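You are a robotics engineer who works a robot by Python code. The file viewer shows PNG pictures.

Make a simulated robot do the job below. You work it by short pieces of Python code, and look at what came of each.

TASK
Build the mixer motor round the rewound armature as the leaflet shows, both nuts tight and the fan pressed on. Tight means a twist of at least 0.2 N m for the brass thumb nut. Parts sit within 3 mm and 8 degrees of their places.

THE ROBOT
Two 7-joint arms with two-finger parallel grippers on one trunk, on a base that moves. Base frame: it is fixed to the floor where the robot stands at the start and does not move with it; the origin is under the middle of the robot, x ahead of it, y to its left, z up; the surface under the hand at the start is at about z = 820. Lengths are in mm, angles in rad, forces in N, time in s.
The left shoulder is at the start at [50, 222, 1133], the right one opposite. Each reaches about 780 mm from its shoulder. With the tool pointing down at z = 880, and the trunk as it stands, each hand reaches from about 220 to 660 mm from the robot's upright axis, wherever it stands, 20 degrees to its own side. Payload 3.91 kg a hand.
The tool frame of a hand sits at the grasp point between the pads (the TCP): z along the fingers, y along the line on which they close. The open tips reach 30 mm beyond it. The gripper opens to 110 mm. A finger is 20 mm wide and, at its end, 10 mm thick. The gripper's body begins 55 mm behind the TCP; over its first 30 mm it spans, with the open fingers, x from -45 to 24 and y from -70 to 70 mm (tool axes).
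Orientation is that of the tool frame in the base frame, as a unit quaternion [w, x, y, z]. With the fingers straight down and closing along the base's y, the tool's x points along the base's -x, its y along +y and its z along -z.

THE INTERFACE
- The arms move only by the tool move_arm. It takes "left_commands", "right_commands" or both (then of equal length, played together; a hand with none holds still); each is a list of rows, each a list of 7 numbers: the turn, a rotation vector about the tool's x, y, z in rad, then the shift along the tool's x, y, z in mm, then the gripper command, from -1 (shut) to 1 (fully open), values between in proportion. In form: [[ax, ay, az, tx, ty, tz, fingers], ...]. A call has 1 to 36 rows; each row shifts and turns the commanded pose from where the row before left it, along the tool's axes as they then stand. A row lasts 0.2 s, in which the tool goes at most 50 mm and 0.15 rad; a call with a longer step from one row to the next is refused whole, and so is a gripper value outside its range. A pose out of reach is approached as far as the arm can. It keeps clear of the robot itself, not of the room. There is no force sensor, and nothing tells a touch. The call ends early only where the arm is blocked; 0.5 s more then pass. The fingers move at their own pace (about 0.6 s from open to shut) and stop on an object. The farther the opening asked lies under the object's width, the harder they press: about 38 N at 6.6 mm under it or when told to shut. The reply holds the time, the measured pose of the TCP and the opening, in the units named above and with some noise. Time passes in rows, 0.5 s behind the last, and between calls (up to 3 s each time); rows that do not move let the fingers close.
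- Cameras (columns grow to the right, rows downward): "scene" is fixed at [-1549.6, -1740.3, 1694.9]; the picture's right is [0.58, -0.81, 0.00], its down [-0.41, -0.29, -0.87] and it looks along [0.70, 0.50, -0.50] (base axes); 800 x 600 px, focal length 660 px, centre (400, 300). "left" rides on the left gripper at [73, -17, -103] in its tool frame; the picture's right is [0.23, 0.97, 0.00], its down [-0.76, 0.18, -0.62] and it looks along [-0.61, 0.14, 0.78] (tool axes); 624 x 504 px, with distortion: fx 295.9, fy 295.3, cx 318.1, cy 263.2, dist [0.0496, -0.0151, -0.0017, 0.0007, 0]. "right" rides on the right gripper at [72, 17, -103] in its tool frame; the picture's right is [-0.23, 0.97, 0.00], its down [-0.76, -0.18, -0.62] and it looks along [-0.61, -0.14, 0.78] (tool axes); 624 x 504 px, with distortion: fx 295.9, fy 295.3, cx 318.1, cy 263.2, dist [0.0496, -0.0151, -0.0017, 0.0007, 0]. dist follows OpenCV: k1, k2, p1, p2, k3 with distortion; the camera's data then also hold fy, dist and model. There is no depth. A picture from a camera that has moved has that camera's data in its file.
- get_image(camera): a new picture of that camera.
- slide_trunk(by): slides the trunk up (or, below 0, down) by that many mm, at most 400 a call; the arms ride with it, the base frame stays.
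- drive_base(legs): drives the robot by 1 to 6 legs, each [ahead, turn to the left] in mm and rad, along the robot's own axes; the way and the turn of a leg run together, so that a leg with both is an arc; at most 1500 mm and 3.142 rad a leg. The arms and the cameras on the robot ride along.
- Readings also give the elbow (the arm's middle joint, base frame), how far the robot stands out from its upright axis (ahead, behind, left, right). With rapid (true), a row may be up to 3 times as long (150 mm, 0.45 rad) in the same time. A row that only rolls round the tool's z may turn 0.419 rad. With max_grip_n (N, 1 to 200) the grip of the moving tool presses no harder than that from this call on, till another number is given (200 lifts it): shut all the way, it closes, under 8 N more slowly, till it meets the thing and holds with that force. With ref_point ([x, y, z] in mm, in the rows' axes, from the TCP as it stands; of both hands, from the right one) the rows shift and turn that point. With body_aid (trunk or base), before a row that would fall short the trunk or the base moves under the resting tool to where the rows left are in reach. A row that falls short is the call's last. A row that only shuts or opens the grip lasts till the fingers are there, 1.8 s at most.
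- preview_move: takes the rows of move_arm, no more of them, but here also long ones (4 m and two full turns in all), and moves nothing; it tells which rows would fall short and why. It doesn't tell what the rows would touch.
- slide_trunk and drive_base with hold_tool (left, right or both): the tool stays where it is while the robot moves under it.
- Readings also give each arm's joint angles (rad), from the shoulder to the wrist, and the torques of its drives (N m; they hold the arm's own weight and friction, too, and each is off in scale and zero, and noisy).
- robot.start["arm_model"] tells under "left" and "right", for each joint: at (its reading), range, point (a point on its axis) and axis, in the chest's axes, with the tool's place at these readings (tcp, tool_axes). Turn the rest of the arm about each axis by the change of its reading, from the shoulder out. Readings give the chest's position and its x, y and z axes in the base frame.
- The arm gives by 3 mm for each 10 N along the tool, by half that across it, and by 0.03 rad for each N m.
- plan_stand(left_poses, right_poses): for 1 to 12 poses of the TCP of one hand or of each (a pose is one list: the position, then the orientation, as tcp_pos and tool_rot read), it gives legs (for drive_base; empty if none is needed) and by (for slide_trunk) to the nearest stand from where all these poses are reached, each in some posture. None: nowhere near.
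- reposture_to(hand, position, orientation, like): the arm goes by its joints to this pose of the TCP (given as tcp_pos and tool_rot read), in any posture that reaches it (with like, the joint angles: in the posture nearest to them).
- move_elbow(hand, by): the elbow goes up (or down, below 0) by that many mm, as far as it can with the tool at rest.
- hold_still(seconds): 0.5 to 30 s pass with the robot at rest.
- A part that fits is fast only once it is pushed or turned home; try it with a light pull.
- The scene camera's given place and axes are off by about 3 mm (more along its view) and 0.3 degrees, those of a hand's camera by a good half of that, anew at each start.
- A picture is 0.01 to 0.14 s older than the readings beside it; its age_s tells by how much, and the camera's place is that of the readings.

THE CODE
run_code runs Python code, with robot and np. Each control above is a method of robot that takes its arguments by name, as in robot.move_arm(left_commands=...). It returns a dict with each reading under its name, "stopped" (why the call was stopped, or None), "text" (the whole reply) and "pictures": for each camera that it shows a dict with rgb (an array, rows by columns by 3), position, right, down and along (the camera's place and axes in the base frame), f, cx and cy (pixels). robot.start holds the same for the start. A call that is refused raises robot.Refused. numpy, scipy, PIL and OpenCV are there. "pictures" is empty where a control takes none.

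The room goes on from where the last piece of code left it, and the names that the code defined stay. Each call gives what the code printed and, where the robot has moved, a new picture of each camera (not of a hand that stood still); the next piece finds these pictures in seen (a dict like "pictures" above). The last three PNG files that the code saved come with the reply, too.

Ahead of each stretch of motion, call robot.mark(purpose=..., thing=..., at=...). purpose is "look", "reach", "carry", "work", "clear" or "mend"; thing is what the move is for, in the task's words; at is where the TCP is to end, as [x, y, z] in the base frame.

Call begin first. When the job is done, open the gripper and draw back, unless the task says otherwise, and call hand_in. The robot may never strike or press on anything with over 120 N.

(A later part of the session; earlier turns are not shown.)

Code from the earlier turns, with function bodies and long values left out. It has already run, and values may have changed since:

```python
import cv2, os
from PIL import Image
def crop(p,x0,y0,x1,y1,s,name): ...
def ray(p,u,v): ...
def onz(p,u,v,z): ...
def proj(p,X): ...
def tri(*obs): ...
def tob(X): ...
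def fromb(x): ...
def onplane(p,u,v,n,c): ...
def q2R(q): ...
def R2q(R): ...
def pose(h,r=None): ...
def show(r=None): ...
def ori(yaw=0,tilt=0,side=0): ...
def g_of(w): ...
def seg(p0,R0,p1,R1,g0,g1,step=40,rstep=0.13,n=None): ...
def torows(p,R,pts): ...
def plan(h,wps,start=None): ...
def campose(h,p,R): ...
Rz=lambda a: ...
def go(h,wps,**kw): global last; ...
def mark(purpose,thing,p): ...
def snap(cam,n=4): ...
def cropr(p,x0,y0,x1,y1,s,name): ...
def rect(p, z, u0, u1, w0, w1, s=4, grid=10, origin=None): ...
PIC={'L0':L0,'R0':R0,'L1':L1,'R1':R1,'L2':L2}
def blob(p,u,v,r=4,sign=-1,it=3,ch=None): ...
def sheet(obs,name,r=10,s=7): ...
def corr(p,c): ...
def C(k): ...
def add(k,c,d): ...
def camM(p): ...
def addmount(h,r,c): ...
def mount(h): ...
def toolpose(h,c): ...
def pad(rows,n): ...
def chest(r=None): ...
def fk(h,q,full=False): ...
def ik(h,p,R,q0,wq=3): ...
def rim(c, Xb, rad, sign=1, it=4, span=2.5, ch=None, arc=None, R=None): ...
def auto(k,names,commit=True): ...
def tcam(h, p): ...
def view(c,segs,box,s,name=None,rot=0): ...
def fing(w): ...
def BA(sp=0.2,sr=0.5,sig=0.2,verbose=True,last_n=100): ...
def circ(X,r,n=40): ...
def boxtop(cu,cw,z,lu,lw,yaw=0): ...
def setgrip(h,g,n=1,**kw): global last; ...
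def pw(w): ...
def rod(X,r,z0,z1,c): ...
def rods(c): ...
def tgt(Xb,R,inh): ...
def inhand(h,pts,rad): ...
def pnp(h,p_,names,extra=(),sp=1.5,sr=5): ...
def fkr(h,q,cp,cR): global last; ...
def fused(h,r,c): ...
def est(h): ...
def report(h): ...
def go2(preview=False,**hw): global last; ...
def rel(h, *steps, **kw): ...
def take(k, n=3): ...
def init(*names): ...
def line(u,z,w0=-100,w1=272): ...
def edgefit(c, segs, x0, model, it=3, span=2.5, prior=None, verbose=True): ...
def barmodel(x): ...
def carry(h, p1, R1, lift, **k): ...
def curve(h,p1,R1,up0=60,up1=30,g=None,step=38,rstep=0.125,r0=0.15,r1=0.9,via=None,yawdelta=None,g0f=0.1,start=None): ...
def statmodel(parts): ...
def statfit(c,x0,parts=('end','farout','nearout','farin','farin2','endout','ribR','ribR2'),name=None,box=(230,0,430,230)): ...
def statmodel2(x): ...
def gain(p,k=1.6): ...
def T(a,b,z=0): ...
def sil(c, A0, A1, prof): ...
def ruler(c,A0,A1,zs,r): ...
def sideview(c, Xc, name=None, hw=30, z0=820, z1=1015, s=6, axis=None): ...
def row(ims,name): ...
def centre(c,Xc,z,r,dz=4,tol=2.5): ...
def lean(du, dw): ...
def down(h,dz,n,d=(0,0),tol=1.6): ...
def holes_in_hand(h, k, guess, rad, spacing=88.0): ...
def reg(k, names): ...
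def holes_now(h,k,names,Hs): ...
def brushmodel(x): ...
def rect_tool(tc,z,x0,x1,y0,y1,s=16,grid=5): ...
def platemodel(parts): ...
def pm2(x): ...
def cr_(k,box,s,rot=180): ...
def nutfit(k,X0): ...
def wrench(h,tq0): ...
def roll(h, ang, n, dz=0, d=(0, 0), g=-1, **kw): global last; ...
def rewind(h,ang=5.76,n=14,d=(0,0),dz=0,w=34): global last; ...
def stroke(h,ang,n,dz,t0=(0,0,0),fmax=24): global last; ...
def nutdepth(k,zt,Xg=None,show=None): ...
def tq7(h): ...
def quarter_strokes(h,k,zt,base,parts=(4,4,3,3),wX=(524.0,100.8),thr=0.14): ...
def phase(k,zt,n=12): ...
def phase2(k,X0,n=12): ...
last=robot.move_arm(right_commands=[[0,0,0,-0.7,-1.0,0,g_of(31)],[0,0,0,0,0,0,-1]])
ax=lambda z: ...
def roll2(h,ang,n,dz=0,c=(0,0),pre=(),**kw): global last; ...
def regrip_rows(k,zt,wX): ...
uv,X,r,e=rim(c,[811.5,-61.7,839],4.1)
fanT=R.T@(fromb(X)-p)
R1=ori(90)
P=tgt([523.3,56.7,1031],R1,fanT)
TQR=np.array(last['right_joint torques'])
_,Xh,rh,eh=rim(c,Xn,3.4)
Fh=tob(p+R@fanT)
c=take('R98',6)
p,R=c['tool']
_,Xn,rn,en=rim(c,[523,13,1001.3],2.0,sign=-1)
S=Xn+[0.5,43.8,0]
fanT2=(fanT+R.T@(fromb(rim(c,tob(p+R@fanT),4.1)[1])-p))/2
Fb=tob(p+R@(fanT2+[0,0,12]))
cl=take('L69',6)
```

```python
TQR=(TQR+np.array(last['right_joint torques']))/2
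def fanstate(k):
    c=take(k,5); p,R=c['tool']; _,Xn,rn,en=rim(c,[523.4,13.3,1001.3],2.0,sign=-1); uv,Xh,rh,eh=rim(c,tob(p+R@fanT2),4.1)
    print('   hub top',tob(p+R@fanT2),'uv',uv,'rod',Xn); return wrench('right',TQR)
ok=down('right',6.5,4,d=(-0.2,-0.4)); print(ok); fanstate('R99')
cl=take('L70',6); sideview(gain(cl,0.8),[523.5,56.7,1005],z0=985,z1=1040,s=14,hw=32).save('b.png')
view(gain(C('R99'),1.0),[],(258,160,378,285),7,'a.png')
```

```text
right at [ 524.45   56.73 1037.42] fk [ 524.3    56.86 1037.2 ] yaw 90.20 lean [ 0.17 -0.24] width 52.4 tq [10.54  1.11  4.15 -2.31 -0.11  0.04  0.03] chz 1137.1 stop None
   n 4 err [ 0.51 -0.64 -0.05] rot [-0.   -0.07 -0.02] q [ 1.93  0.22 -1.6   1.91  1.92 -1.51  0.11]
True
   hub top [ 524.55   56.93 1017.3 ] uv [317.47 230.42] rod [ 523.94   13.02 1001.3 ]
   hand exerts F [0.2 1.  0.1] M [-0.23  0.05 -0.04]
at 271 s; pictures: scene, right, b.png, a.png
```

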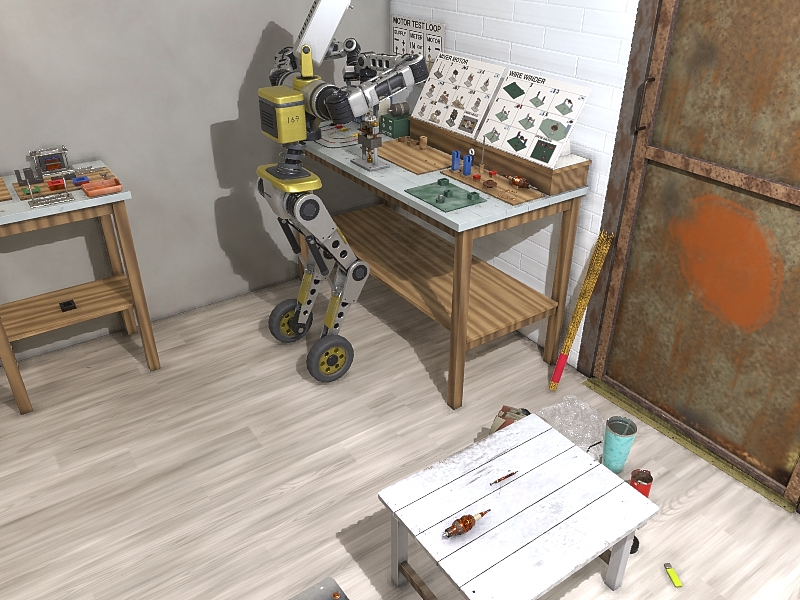

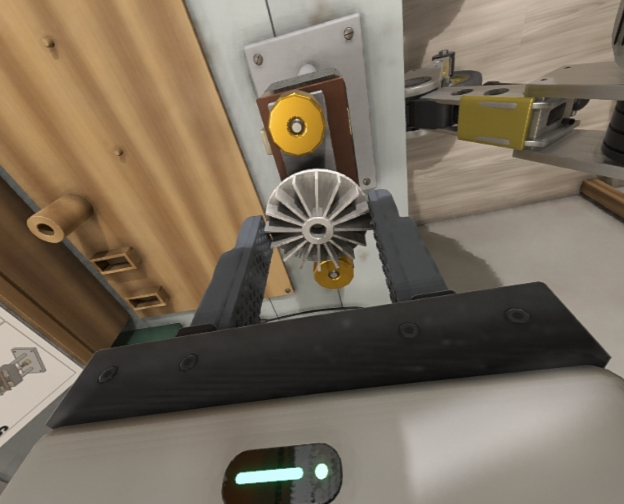

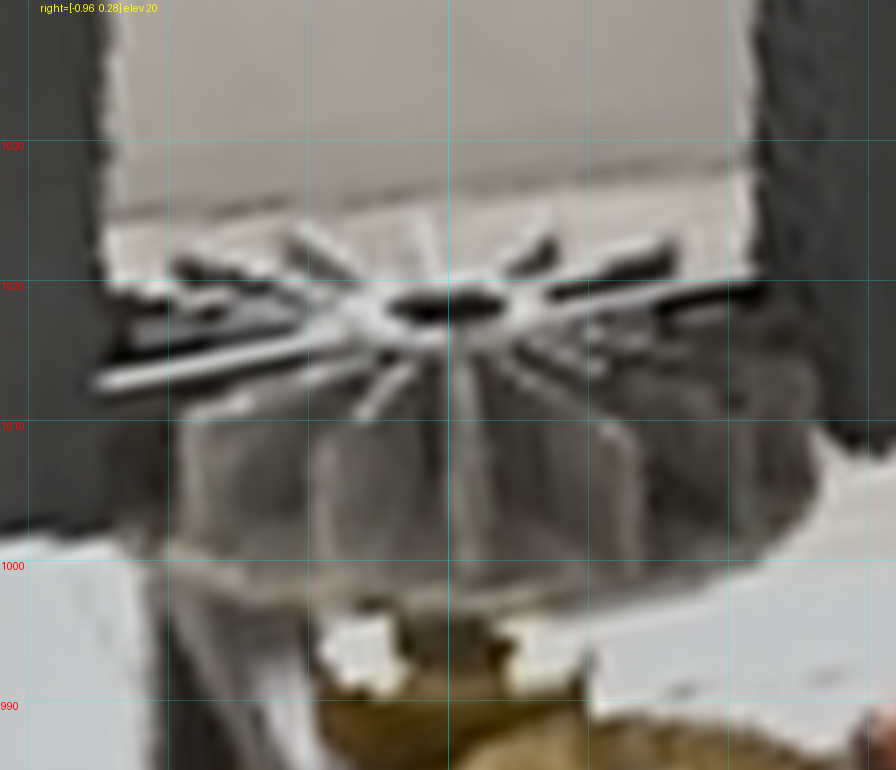

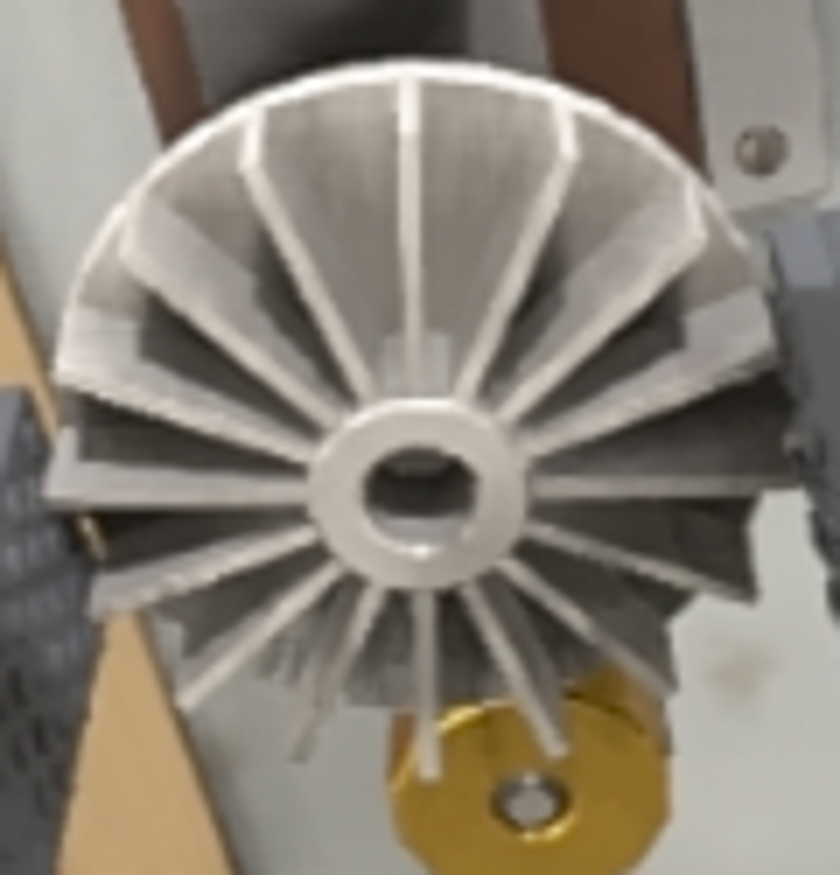

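```python
mark('work','fan',[524,56.8,1026.5])
ok=down('right',10,5); print(ok); fanstate('R100')
cl=take('L71',6); sideview(gain(cl,0.8),[523.5,56.7,1005],z0=975,z1=1030,s=14,hw=32).save('b.png')
view(gain(C('R100'),1.0),[],(258,160,378,285),7,'a.png')
```

```text
right at [ 523.28   56.89 1027.52] fk [ 523.68   56.63 1027.28] yaw 90.32 lean [ 0.12 -0.24] width 52.4 tq [10.55  2.    4.18 -1.68 -0.1   0.08  0.02] chz 1137.1 stop None
   n 5 err [-1.17  0.16  0.1 ] rot [-0.01  0.05  0.12] q [ 1.91  0.21 -1.61  1.93  1.89 -1.49  0.11]
True
   hub top [ 523.36   57.09 1007.39] uv [317.19 231.08] rod [ 523.28   13.58 1001.3 ]
   hand exerts F [-1.  -1.4 -0.2] M [ 0.31 -0.19 -0.02]
at 273 s; pictures: scene, right, b.png, a.png
```

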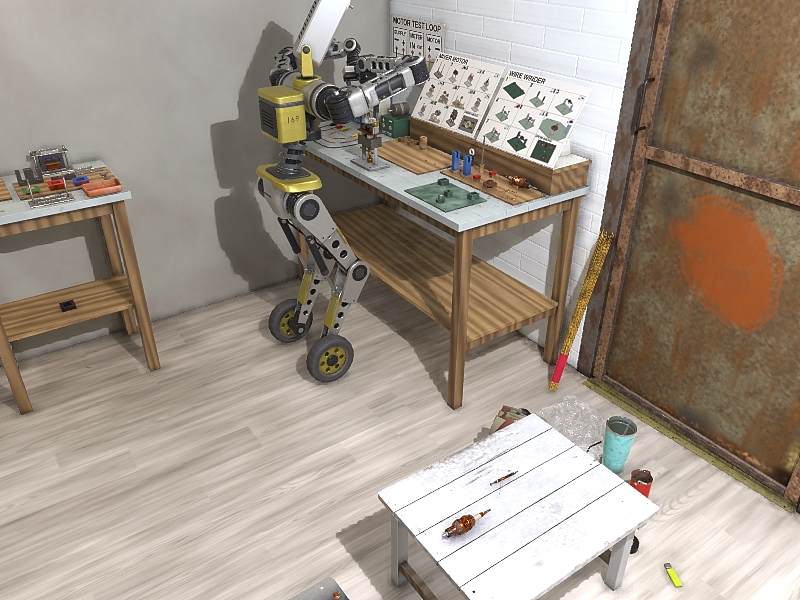

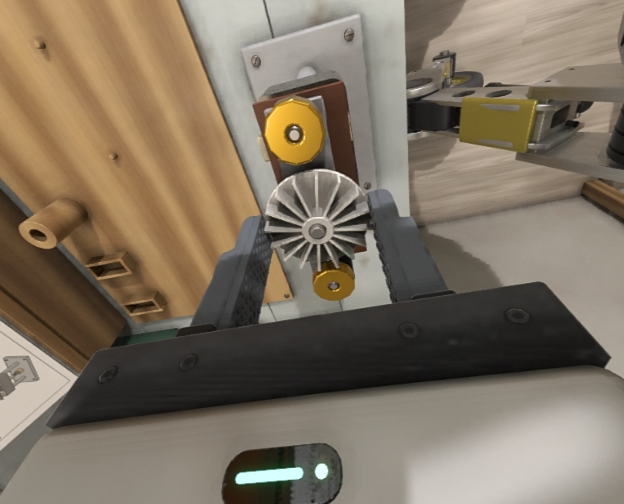

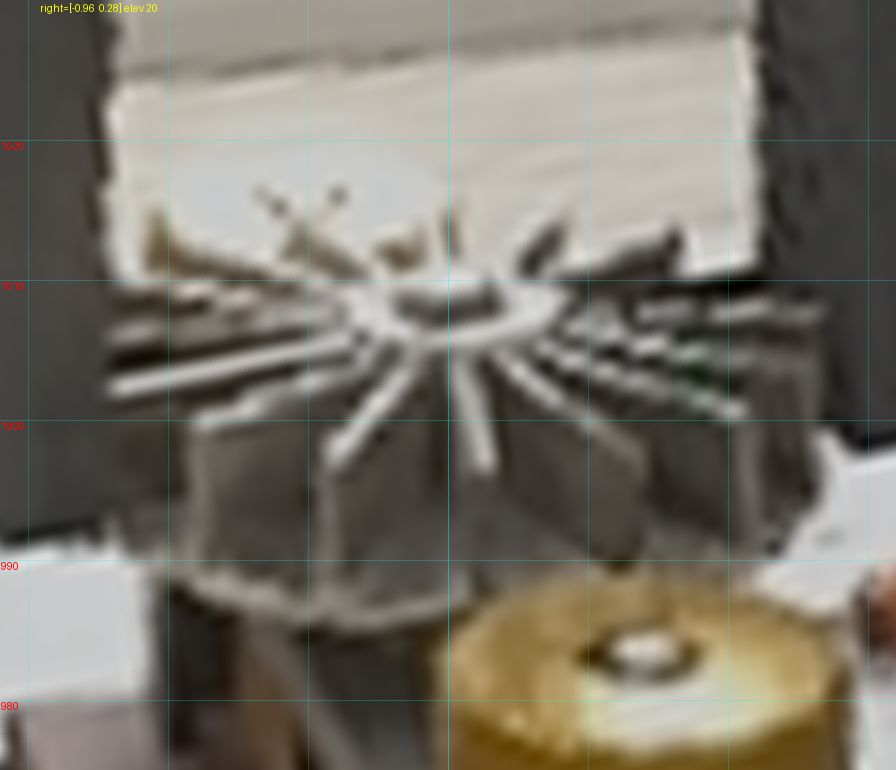

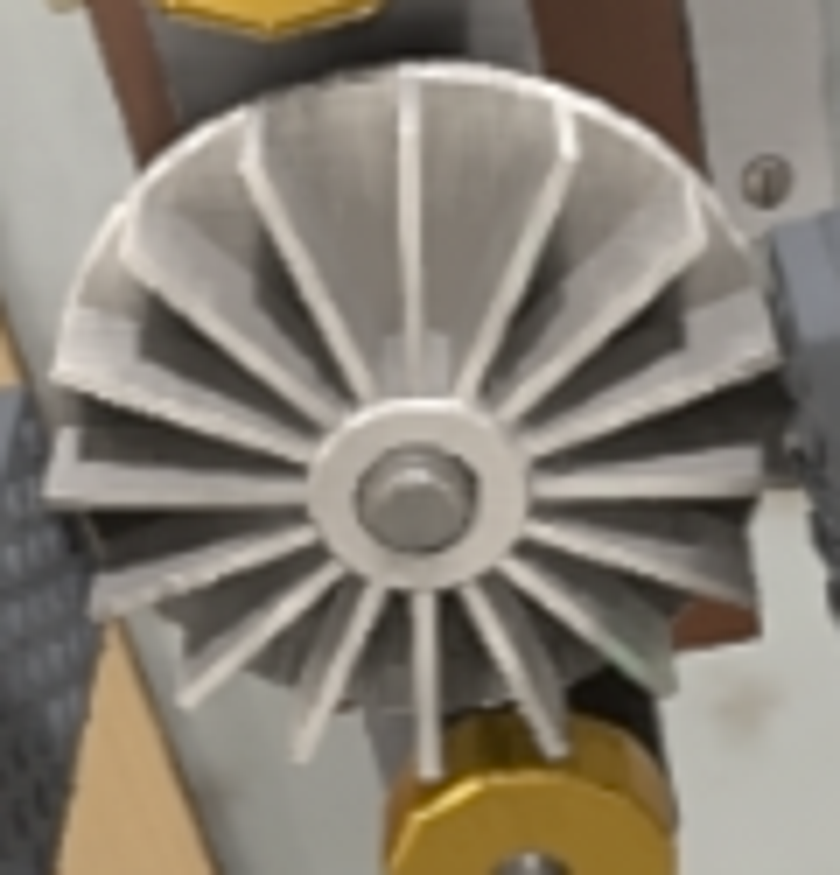

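```python
down('right',5,3); F1,_=fanstate('R101')
if F1[2]>-25: down('right',4.5,3); fanstate('R102')
cl=take('L72',6); sideview(gain(cl,0.8),[523.5,56.7,1005],z0=975,z1=1030,s=14,hw=32).save('b.png')
row([view(gain(C(k),1.0),[],(288,200,348,260),10) for k in('R100','R101','R102') if k in PIC],'a.png')
```

```text
right at [ 523.27   56.9  1027.76] fk [ 523.13   56.66 1027.38] yaw 90.16 lean [-0.01 -0.28] width 52.4 tq [ 7.35  0.97  1.27 -1.29 -0.3   0.19 -0.04] chz 1137.7 stop None
   n 3 err [-0.01  0.02  5.24] rot [-0.04  0.14 -0.16] q [ 1.91  0.21 -1.61  1.92  1.89 -1.49  0.11]
   hub top [ 523.3    57.1  1007.63] uv [317.31 231.08] rod [ 522.77   13.17 1001.3 ]
   hand exerts F [  0.7   0.1 -11.1] M [0.14 0.01 0.04]
right at [ 523.18   56.65 1028.04] fk [ 523.14   56.43 1027.65] yaw 90.16 lean [-0.04 -0.18] width 52.4 tq [ 4.89 -0.09 -1.19 -0.33 -0.64  0.37  0.02] chz 1137.7 stop None
   n 3 err [-0.1  -0.25  4.78] rot [0.1  0.03 0.  ] q [ 1.91  0.21 -1.61  1.92  1.89 -1.49  0.11]
   hub top [ 523.2    56.88 1007.92] uv [317.33 231.11] rod [ 522.75   12.91 1001.3 ]
   hand exerts F [  0.5   1.1 -21.2] M [ 0.13 -0.36 -0.02]
at 274 s; pictures: scene, b.png, a.png
```

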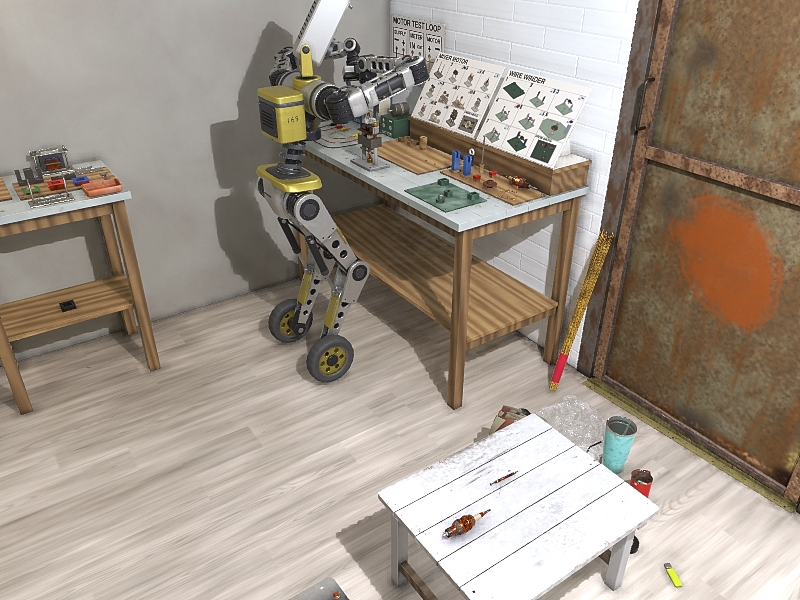

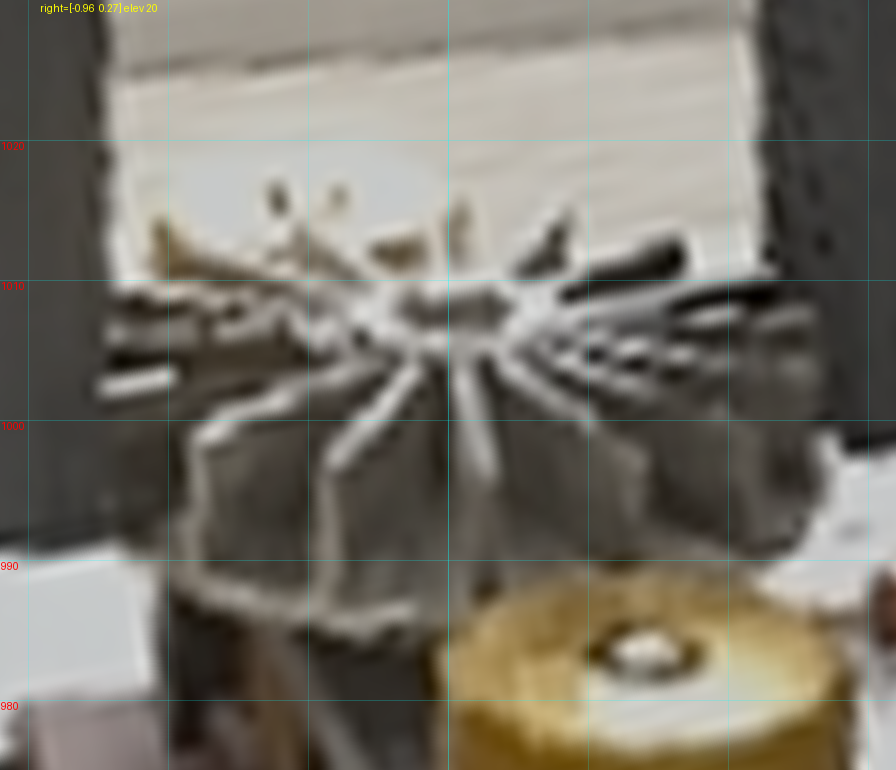

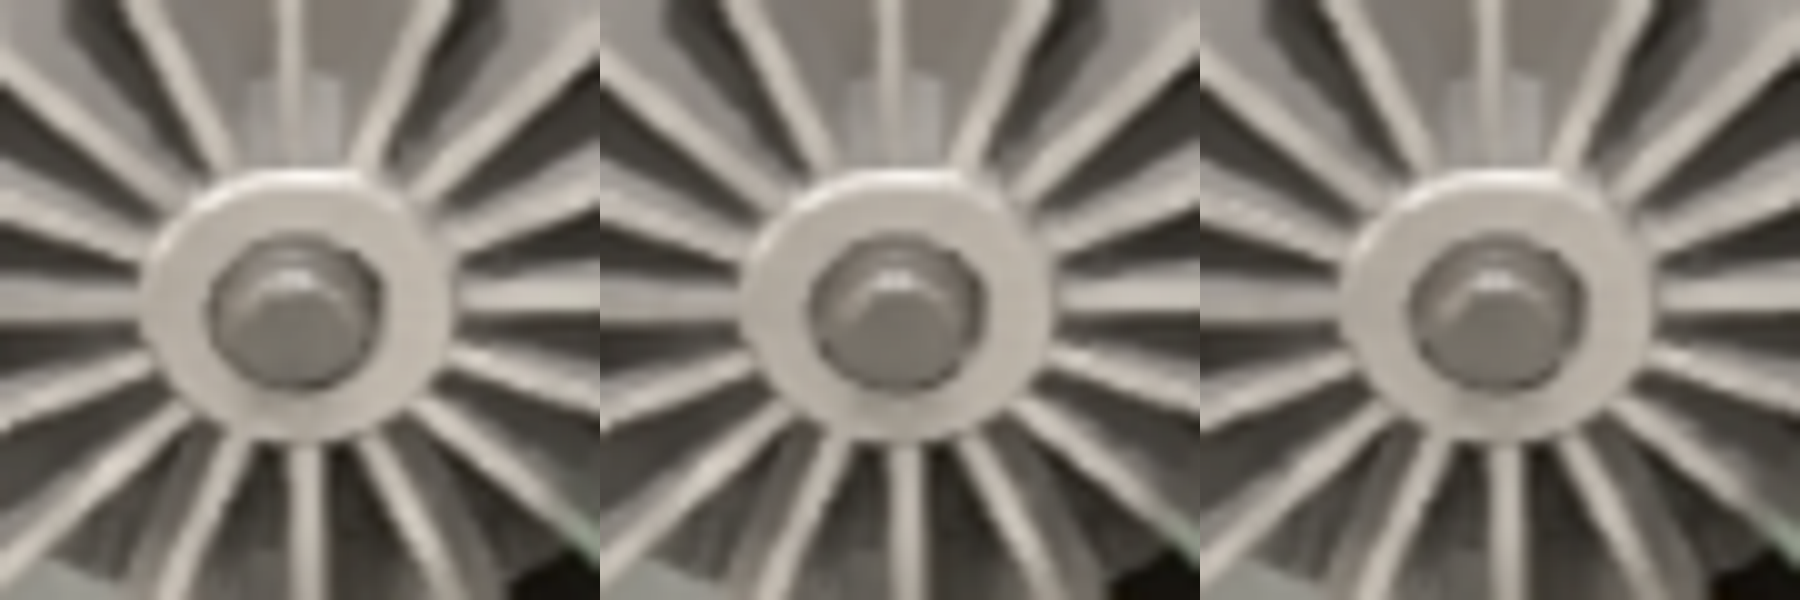

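```python
c=C('L2')
# undistorted, rectified view of the finished-motor panel
def leafplane(c,corners,W,H,ss=1):
    K=np.array([[295.9,0,318.1],[0,295.3,263.2],[0,0,1]]); D=np.array([0.0496,-0.0151,-0.0017,0.0007,0])
    und=cv2.undistortPoints(np.array(corners,np.float64).reshape(-1,1,2),K,D).reshape(-1,2)
    Hm=cv2.getPerspectiveTransform(np.float32([[0,0],[W,0],[W,H],[0,H]]),np.float32(und))
    yy,xx=np.mgrid[0:H,0:W]; pts=cv2.perspectiveTransform(np.stack([xx,yy],-1).reshape(-1,1,2).astype(np.float64),Hm).reshape(-1,2)
    q=cv2.projectPoints(np.c_[pts,np.ones(len(pts))],np.zeros(3),np.zeros(3),K,D)[0].reshape(H,W,2).astype(np.float32)
    return Image.fromarray(cv2.remap(c['rgb'],q[...,0],q[...,1],cv2.INTER_LANCZOS4))
back=lambda x,y:(420-x/5.4-0.5,125-y/5.4-0.5)
im=leafplane(c,[back(592,55),back(1128,55),back(1237,670),back(600,670)],1000,1000); im.save('a.png')
ims=[]
for k in PIC:
    cc=C(k); X=[955,-45,990]; d=fromb(X)-cc['position']
    q=proj(cc,fromb(X))[0]
    if d@cc['along']>0.5*np.linalg.norm(d) and 0<q[0]<624 and 0<q[1]<504 and np.linalg.norm(d)<470: print(k,round(np.linalg.norm(d)),q.round(0))
```

```text
L2 387 [228. 112.]
L3 408 [423. 433.]
R3 373 [361. 410.]
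L7 408 [422. 434.]
L9 407 [423. 433.]
L22 300 [170. 328.]
L23 288 [151. 358.]
L24 288 [151. 358.]
at 274 s; pictures: a.png
```

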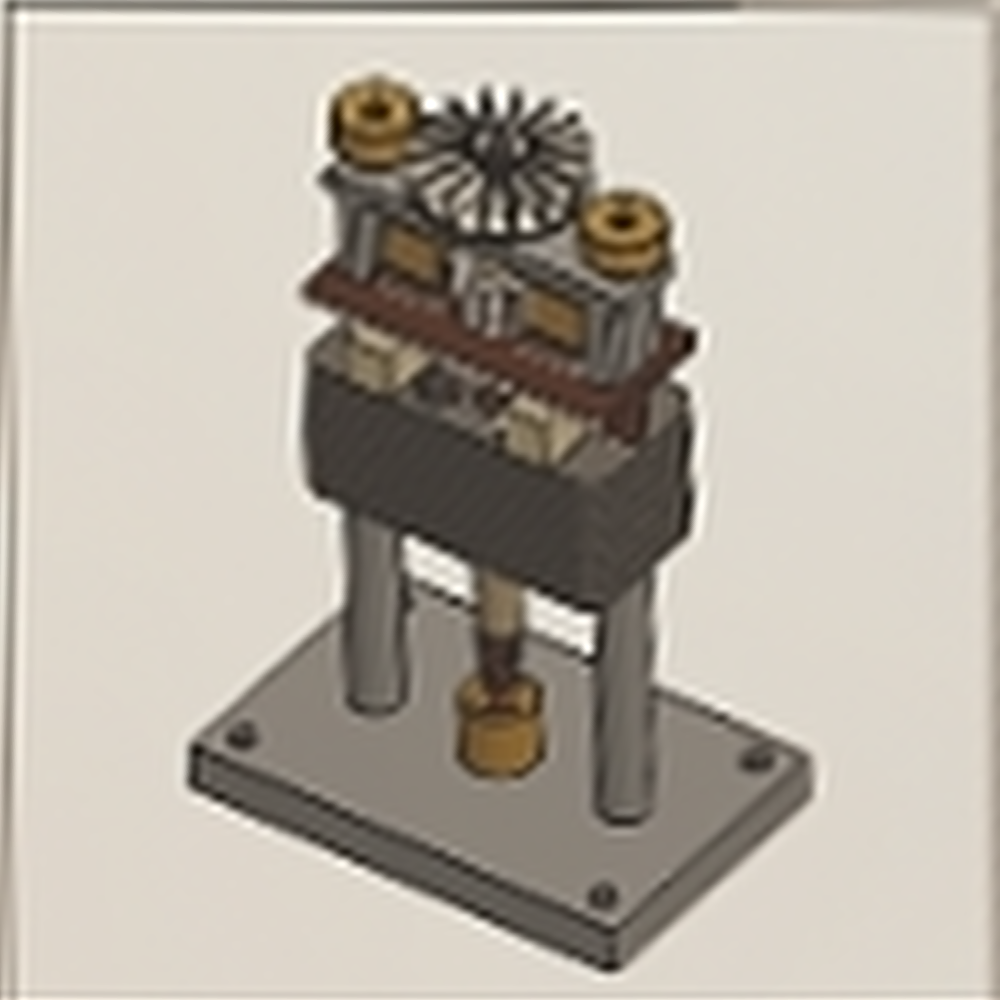

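```python
down('right',4,3); fanstate('R103')
rel('right',((0,0,13.5),4),((0,0,3.5),3)); fanstate('R104')
cl=take('L73',6); row([sideview(gain(C(k),0.8),[523.5,56.7,1005],z0=975,z1=1030,s=14,hw=32) for k in('L72','L73')],'b.png')
row([view(gain(C(k),1.0),[],(288,200,348,260),10) for k in('R102','R103','R104') if k in PIC],'a.png')
```

```text
right at [ 522.88   57.78 1027.4 ] fk [ 522.8    57.65 1027.36] yaw 90.10 lean [0.47 0.07] width 52.4 tq [ 3.38 -1.09 -3.65  0.79 -0.34  0.33  0.01] chz 1137.9 stop None
   n 3 err [-0.3   1.13  3.36] rot [ 0.25 -0.51 -0.06] q [ 1.91  0.21 -1.61  1.93  1.89 -1.49  0.12]
   hub top [ 523.07   58.1  1007.28] uv [317.29 231.33] rod [ 523.03   13.51 1001.3 ]
   hand exerts F [ -0.8   1.  -29. ] M [ 0.09 -0.4  -0.01]
right at [ 523.23   56.79 1031.38] fk [ 523.45   57.06 1031.29] yaw 90.25 lean [ 0.11 -0.19] width 52.4 tq [10.37  1.16  4.13 -2.19 -0.17  0.08  0.  ] chz 1138.2 stop None
   n 7 err [  0.36  -0.99 -13.02] rot [-0.27  0.35  0.15] q [ 1.92  0.21 -1.61  1.92  1.9  -1.49  0.11]
   hub top [ 523.31   57.01 1011.26] uv [317.48 230.56] rod [ 523.06   13.27 1001.3 ]
   hand exerts F [ 0.1  0.9 -0.4] M [-0.15 -0.02 -0.  ]
at 278 s; pictures: scene, right, b.png, a.png
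```

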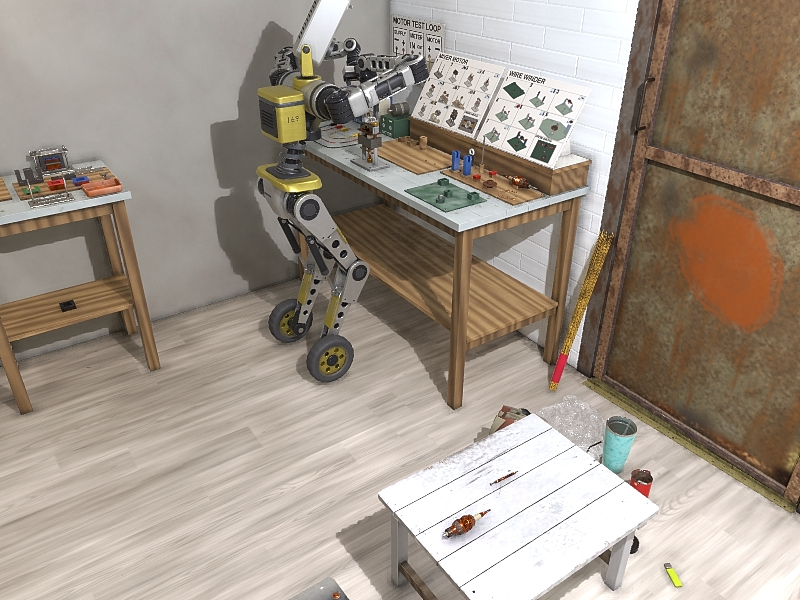

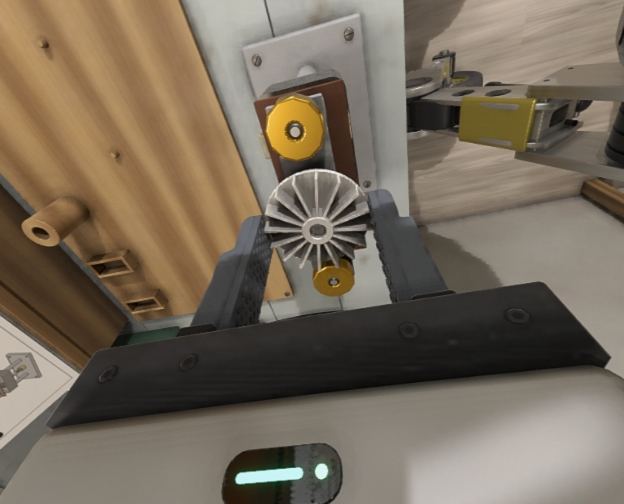

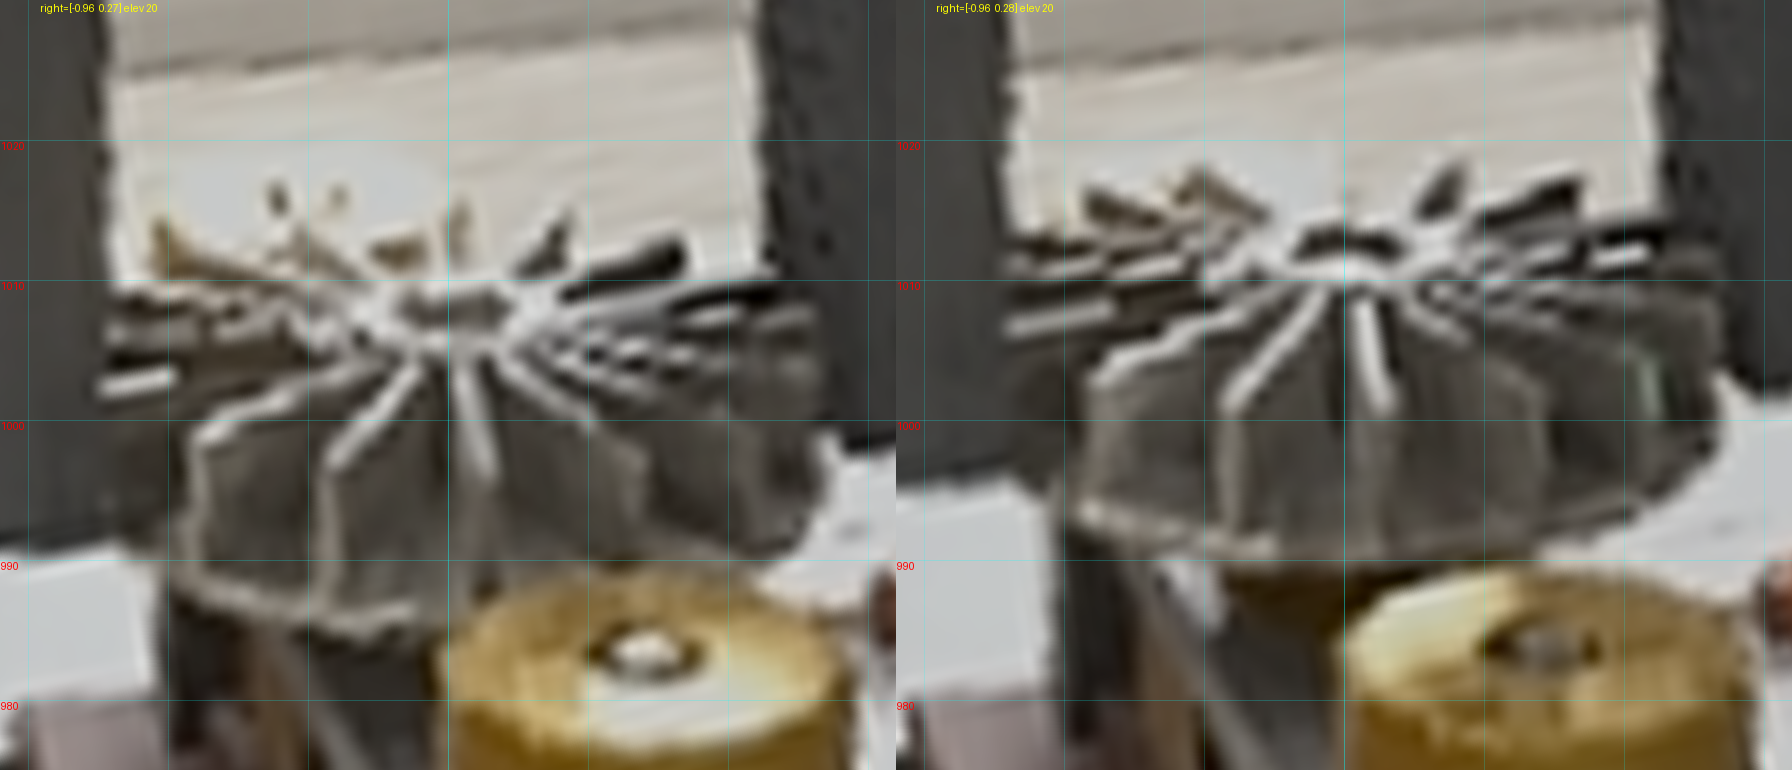

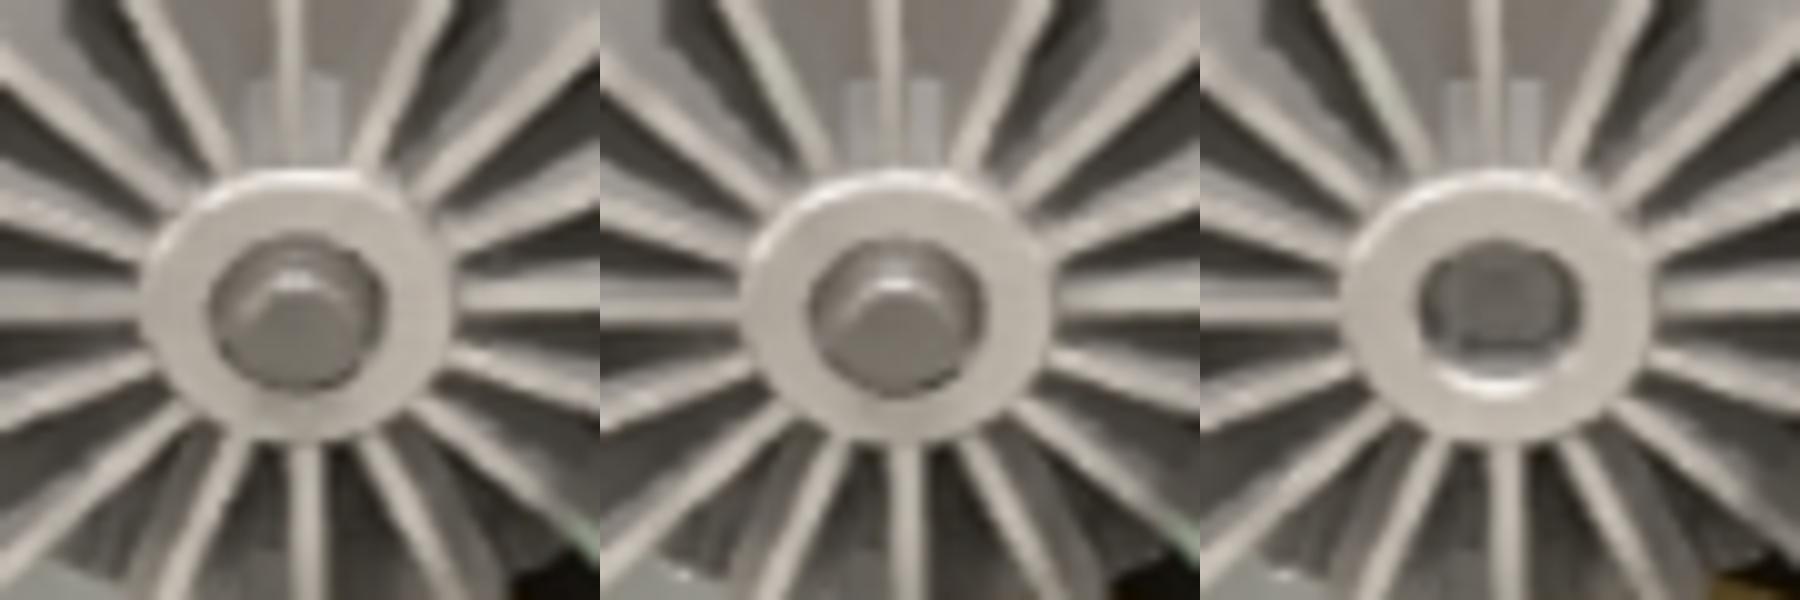

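```python
mark('work','fan',[523.3,56.9,1026])
rel('right',((0,0,-4),2),((0,0,-18.5),5)); F1,_=fanstate('R105')
cl=take('L74',6); row([sideview(gain(C(k),0.8),[523.5,56.7,1005],z0=975,z1=1030,s=14,hw=32) for k in('L72','L74')],'b.png')
row([view(gain(C(k),1.0),[],(288,200,348,260),10) for k in('R103','R105') if k in PIC],'a.png')
```

```text
right at [ 523.69   56.94 1022.96] fk [ 524.42   57.42 1022.94] yaw 89.82 lean [0.53 0.07] width 52.4 tq [ 1.09 -2.9  -4.45  0.9  -0.46  0.93 -0.1 ] chz 1138.1 stop None
   n 7 err [ 0.45  0.15 14.08] rot [ 0.27 -0.42 -0.43] q [ 1.91  0.21 -1.63  1.93  1.88 -1.48  0.12]
   hub top [ 523.91   57.26 1002.84] uv [317.25 232.5 ] rod [ 523.23   13.09 1001.3 ]
   hand exerts F [ -0.4   5.5 -35.1] M [-0.24 -0.37  0.1 ]
at 279 s; pictures: scene, right, b.png, a.png
```

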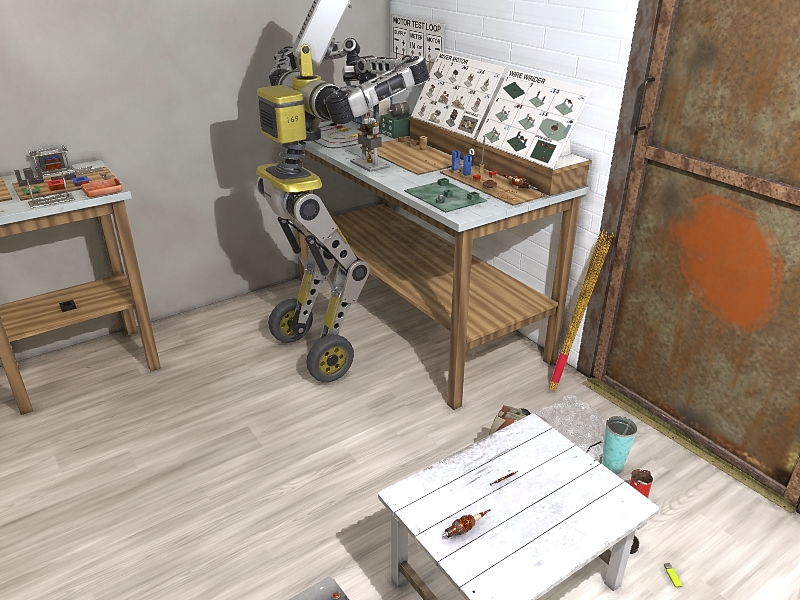

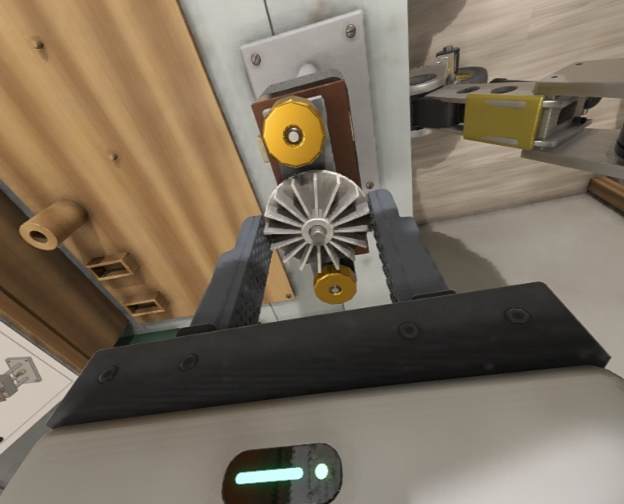

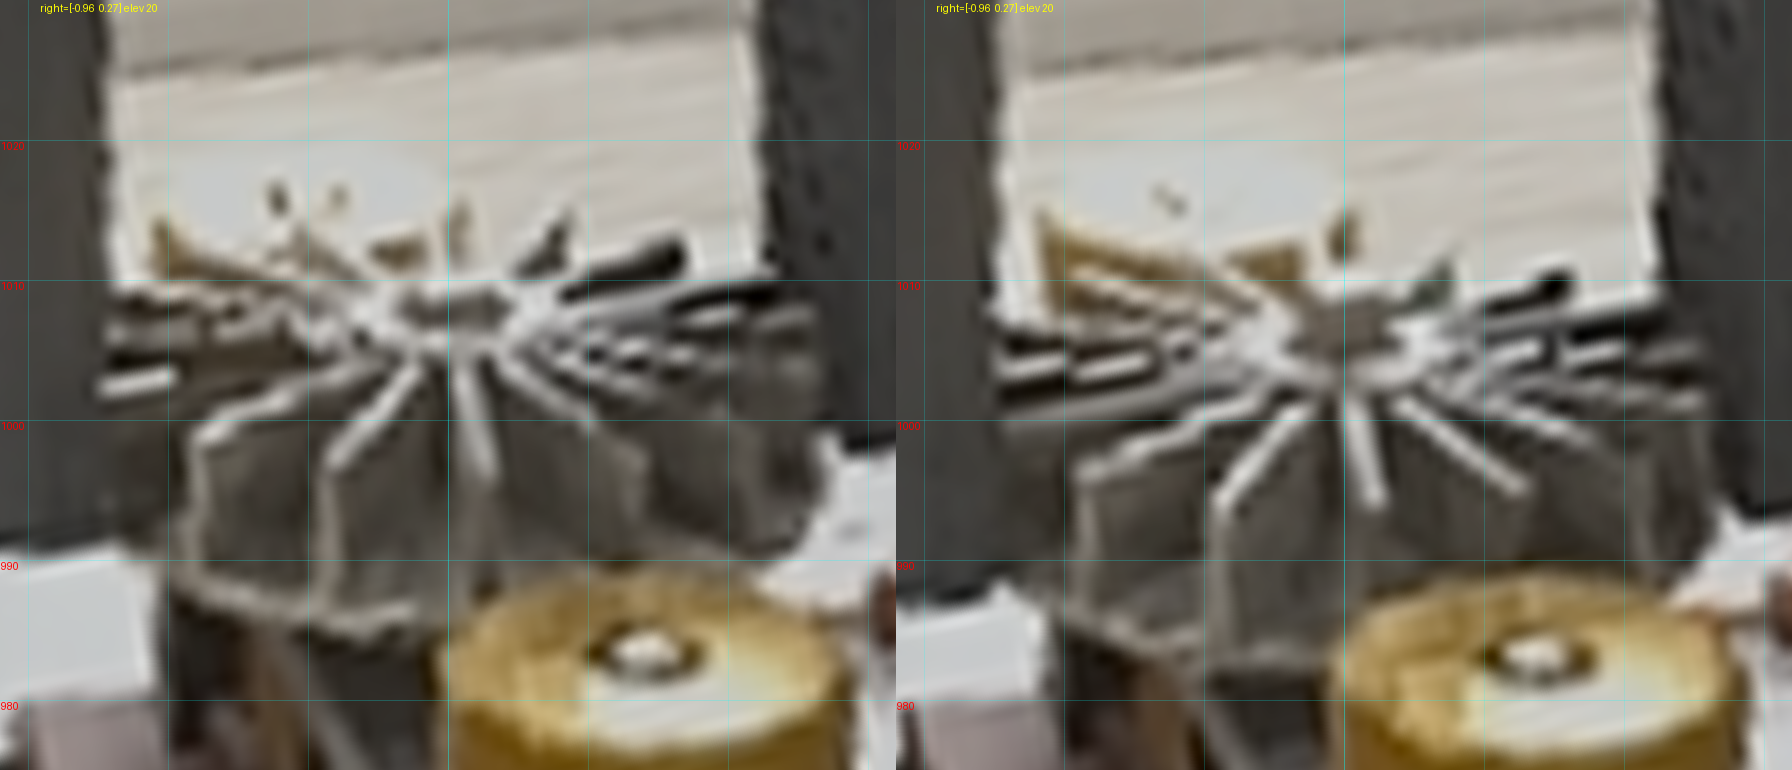

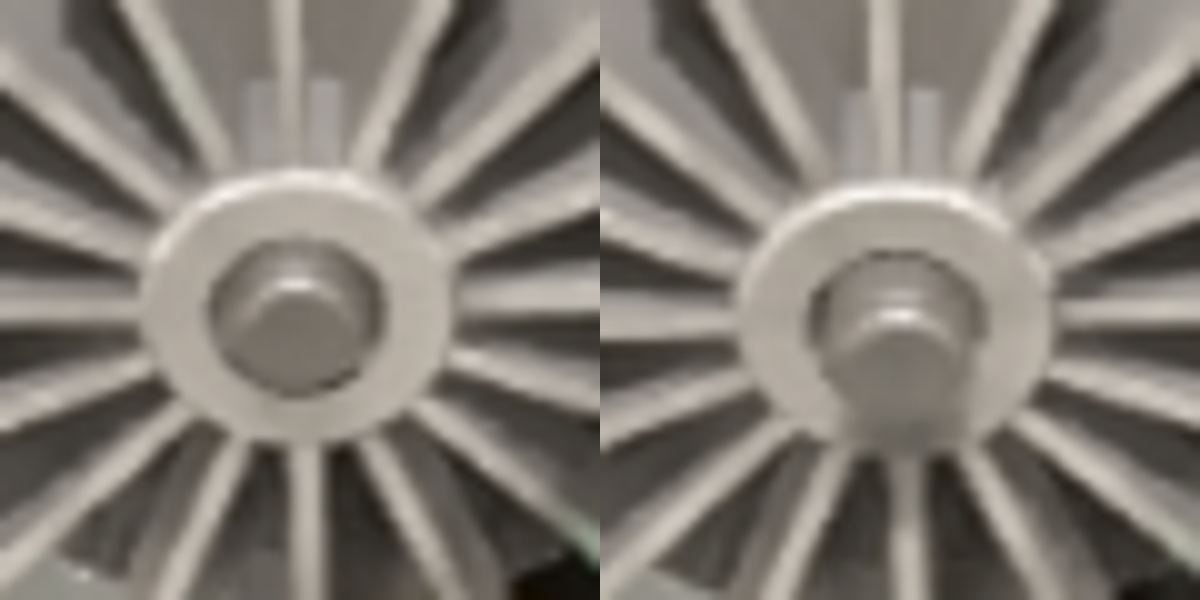

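```python
down('right',3,2,d=(0,-0.4)); F1,_=fanstate('R106')
cl=take('L75',6); row([sideview(gain(C(k),0.8),[523.5,56.7,1005],z0=975,z1=1030,s=14,hw=32) for k in('L74','L75')],'b.png')
row([view(gain(C(k),1.0),[],(288,200,348,260),10) for k in('R105','R106') if k in PIC],'a.png')
```

```text
right at [ 524.42   57.16 1020.49] fk [ 524.71   57.7  1020.46] yaw 89.82 lean [0.55 0.32] width 52.6 tq [ 1.08 -2.18 -5.13  0.78 -0.35  0.38 -0.18] chz 1137.9 stop None
   n 2 err [0.73 0.62 0.53] rot [ 0.25 -0.01  0.01] q [ 1.9   0.22 -1.63  1.93  1.87 -1.47  0.12]
   hub top [ 524.64   57.56 1000.37] uv [315.56 229.33] rod [ 523.96   13.22 1001.3 ]
   hand exerts F [  0.6   3.  -35. ] M [-0.24 -0.11  0.17]
at 280 s; pictures: scene, b.png, a.png
```

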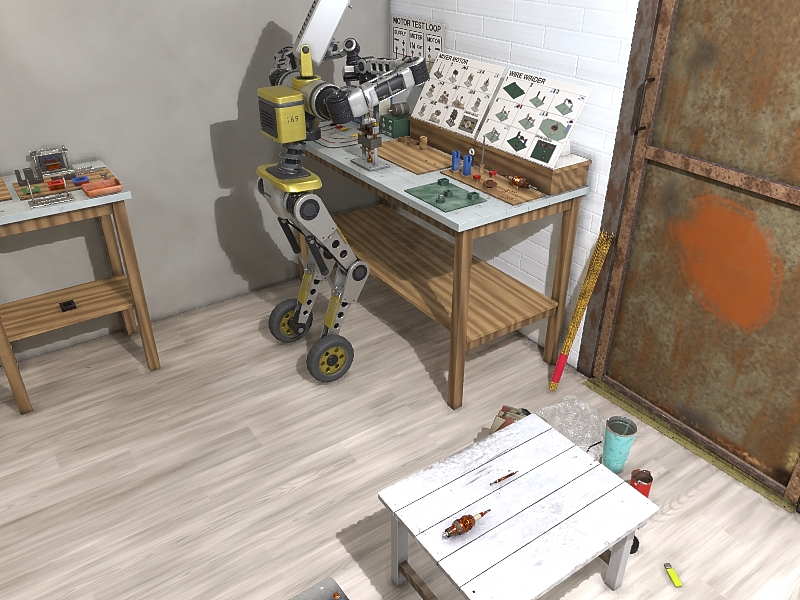

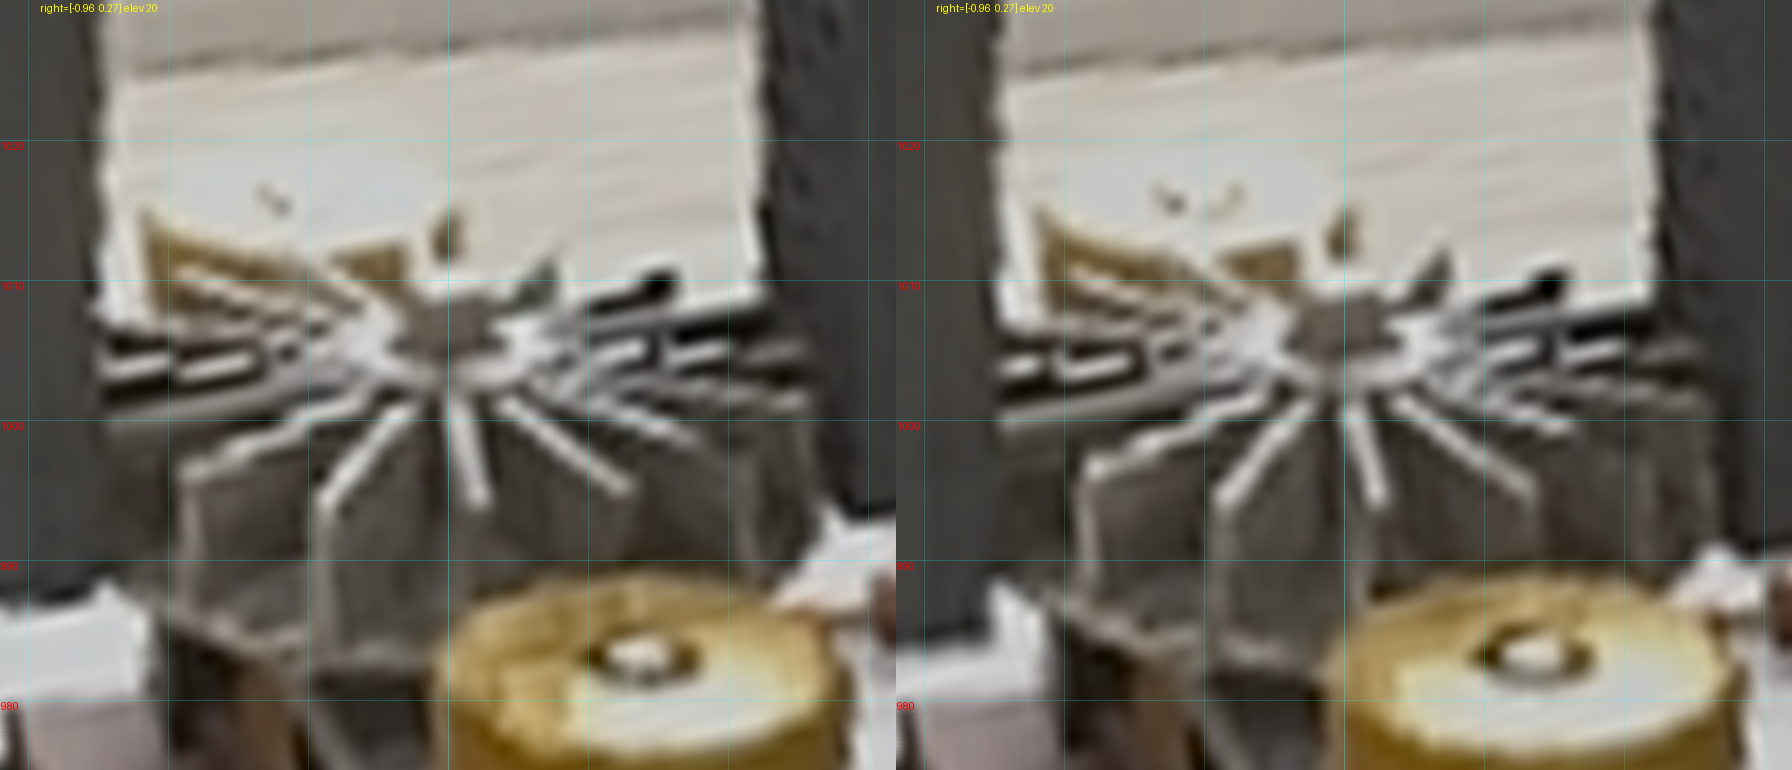

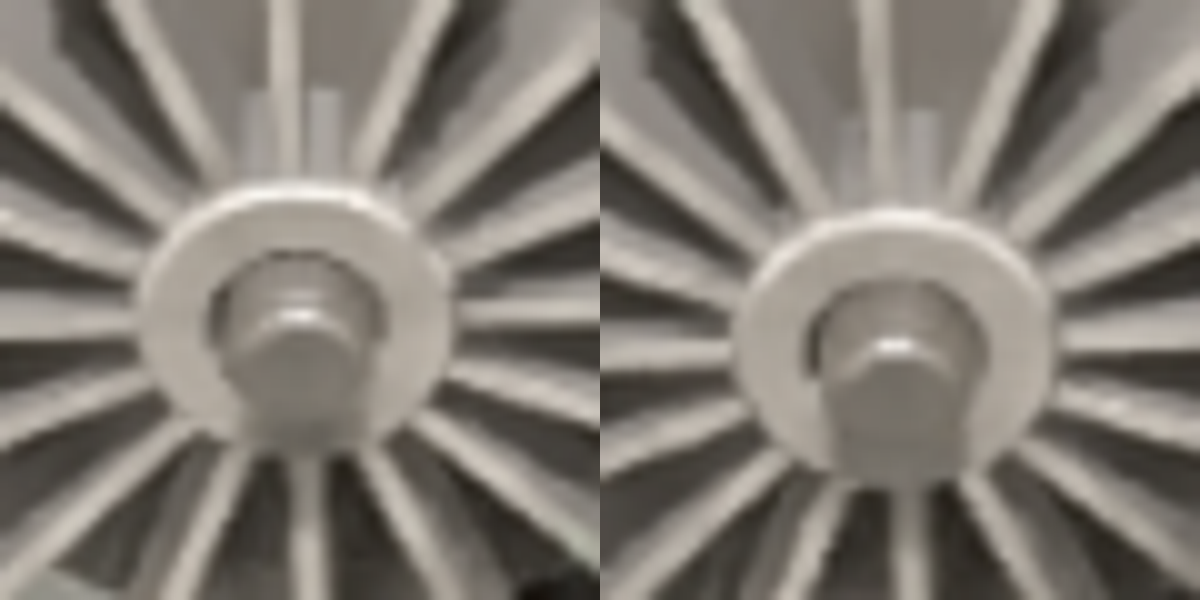

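```python
rel('right',((0,0,14.6),4),((0,0,3.6),3)); F1,_=fanstate('R107')
cl=take('L76',6); row([sideview(gain(C(k),0.8),[523.5,56.7,1005],z0=975,z1=1030,s=14,hw=32) for k in('L75','L76')],'b.png')
row([view(gain(C(k),1.0),[],(288,200,348,260),10) for k in('R106','R107') if k in PIC],'a.png')
```

```text
right at [ 523.71   56.54 1023.51] fk [ 523.68   56.46 1023.86] yaw 90.16 lean [ 0.16 -0.24] width 52.3 tq [11.19  1.39  4.44 -1.81 -0.02 -0.05  0.04] chz 1138.4 stop None
   n 7 err [ -0.71  -0.62 -15.18] rot [-0.56  0.38  0.33] q [ 1.9   0.22 -1.62  1.93  1.88 -1.48  0.12]
   hub top [ 523.8    56.75 1003.38] uv [316.66 230.44] rod [ 523.47   13.64 1001.3 ]
   hand exerts F [-1.4 -0.4  1.4] M [-0.03 -0.21 -0.04]
at 282 s; pictures: scene, b.png, a.png
```

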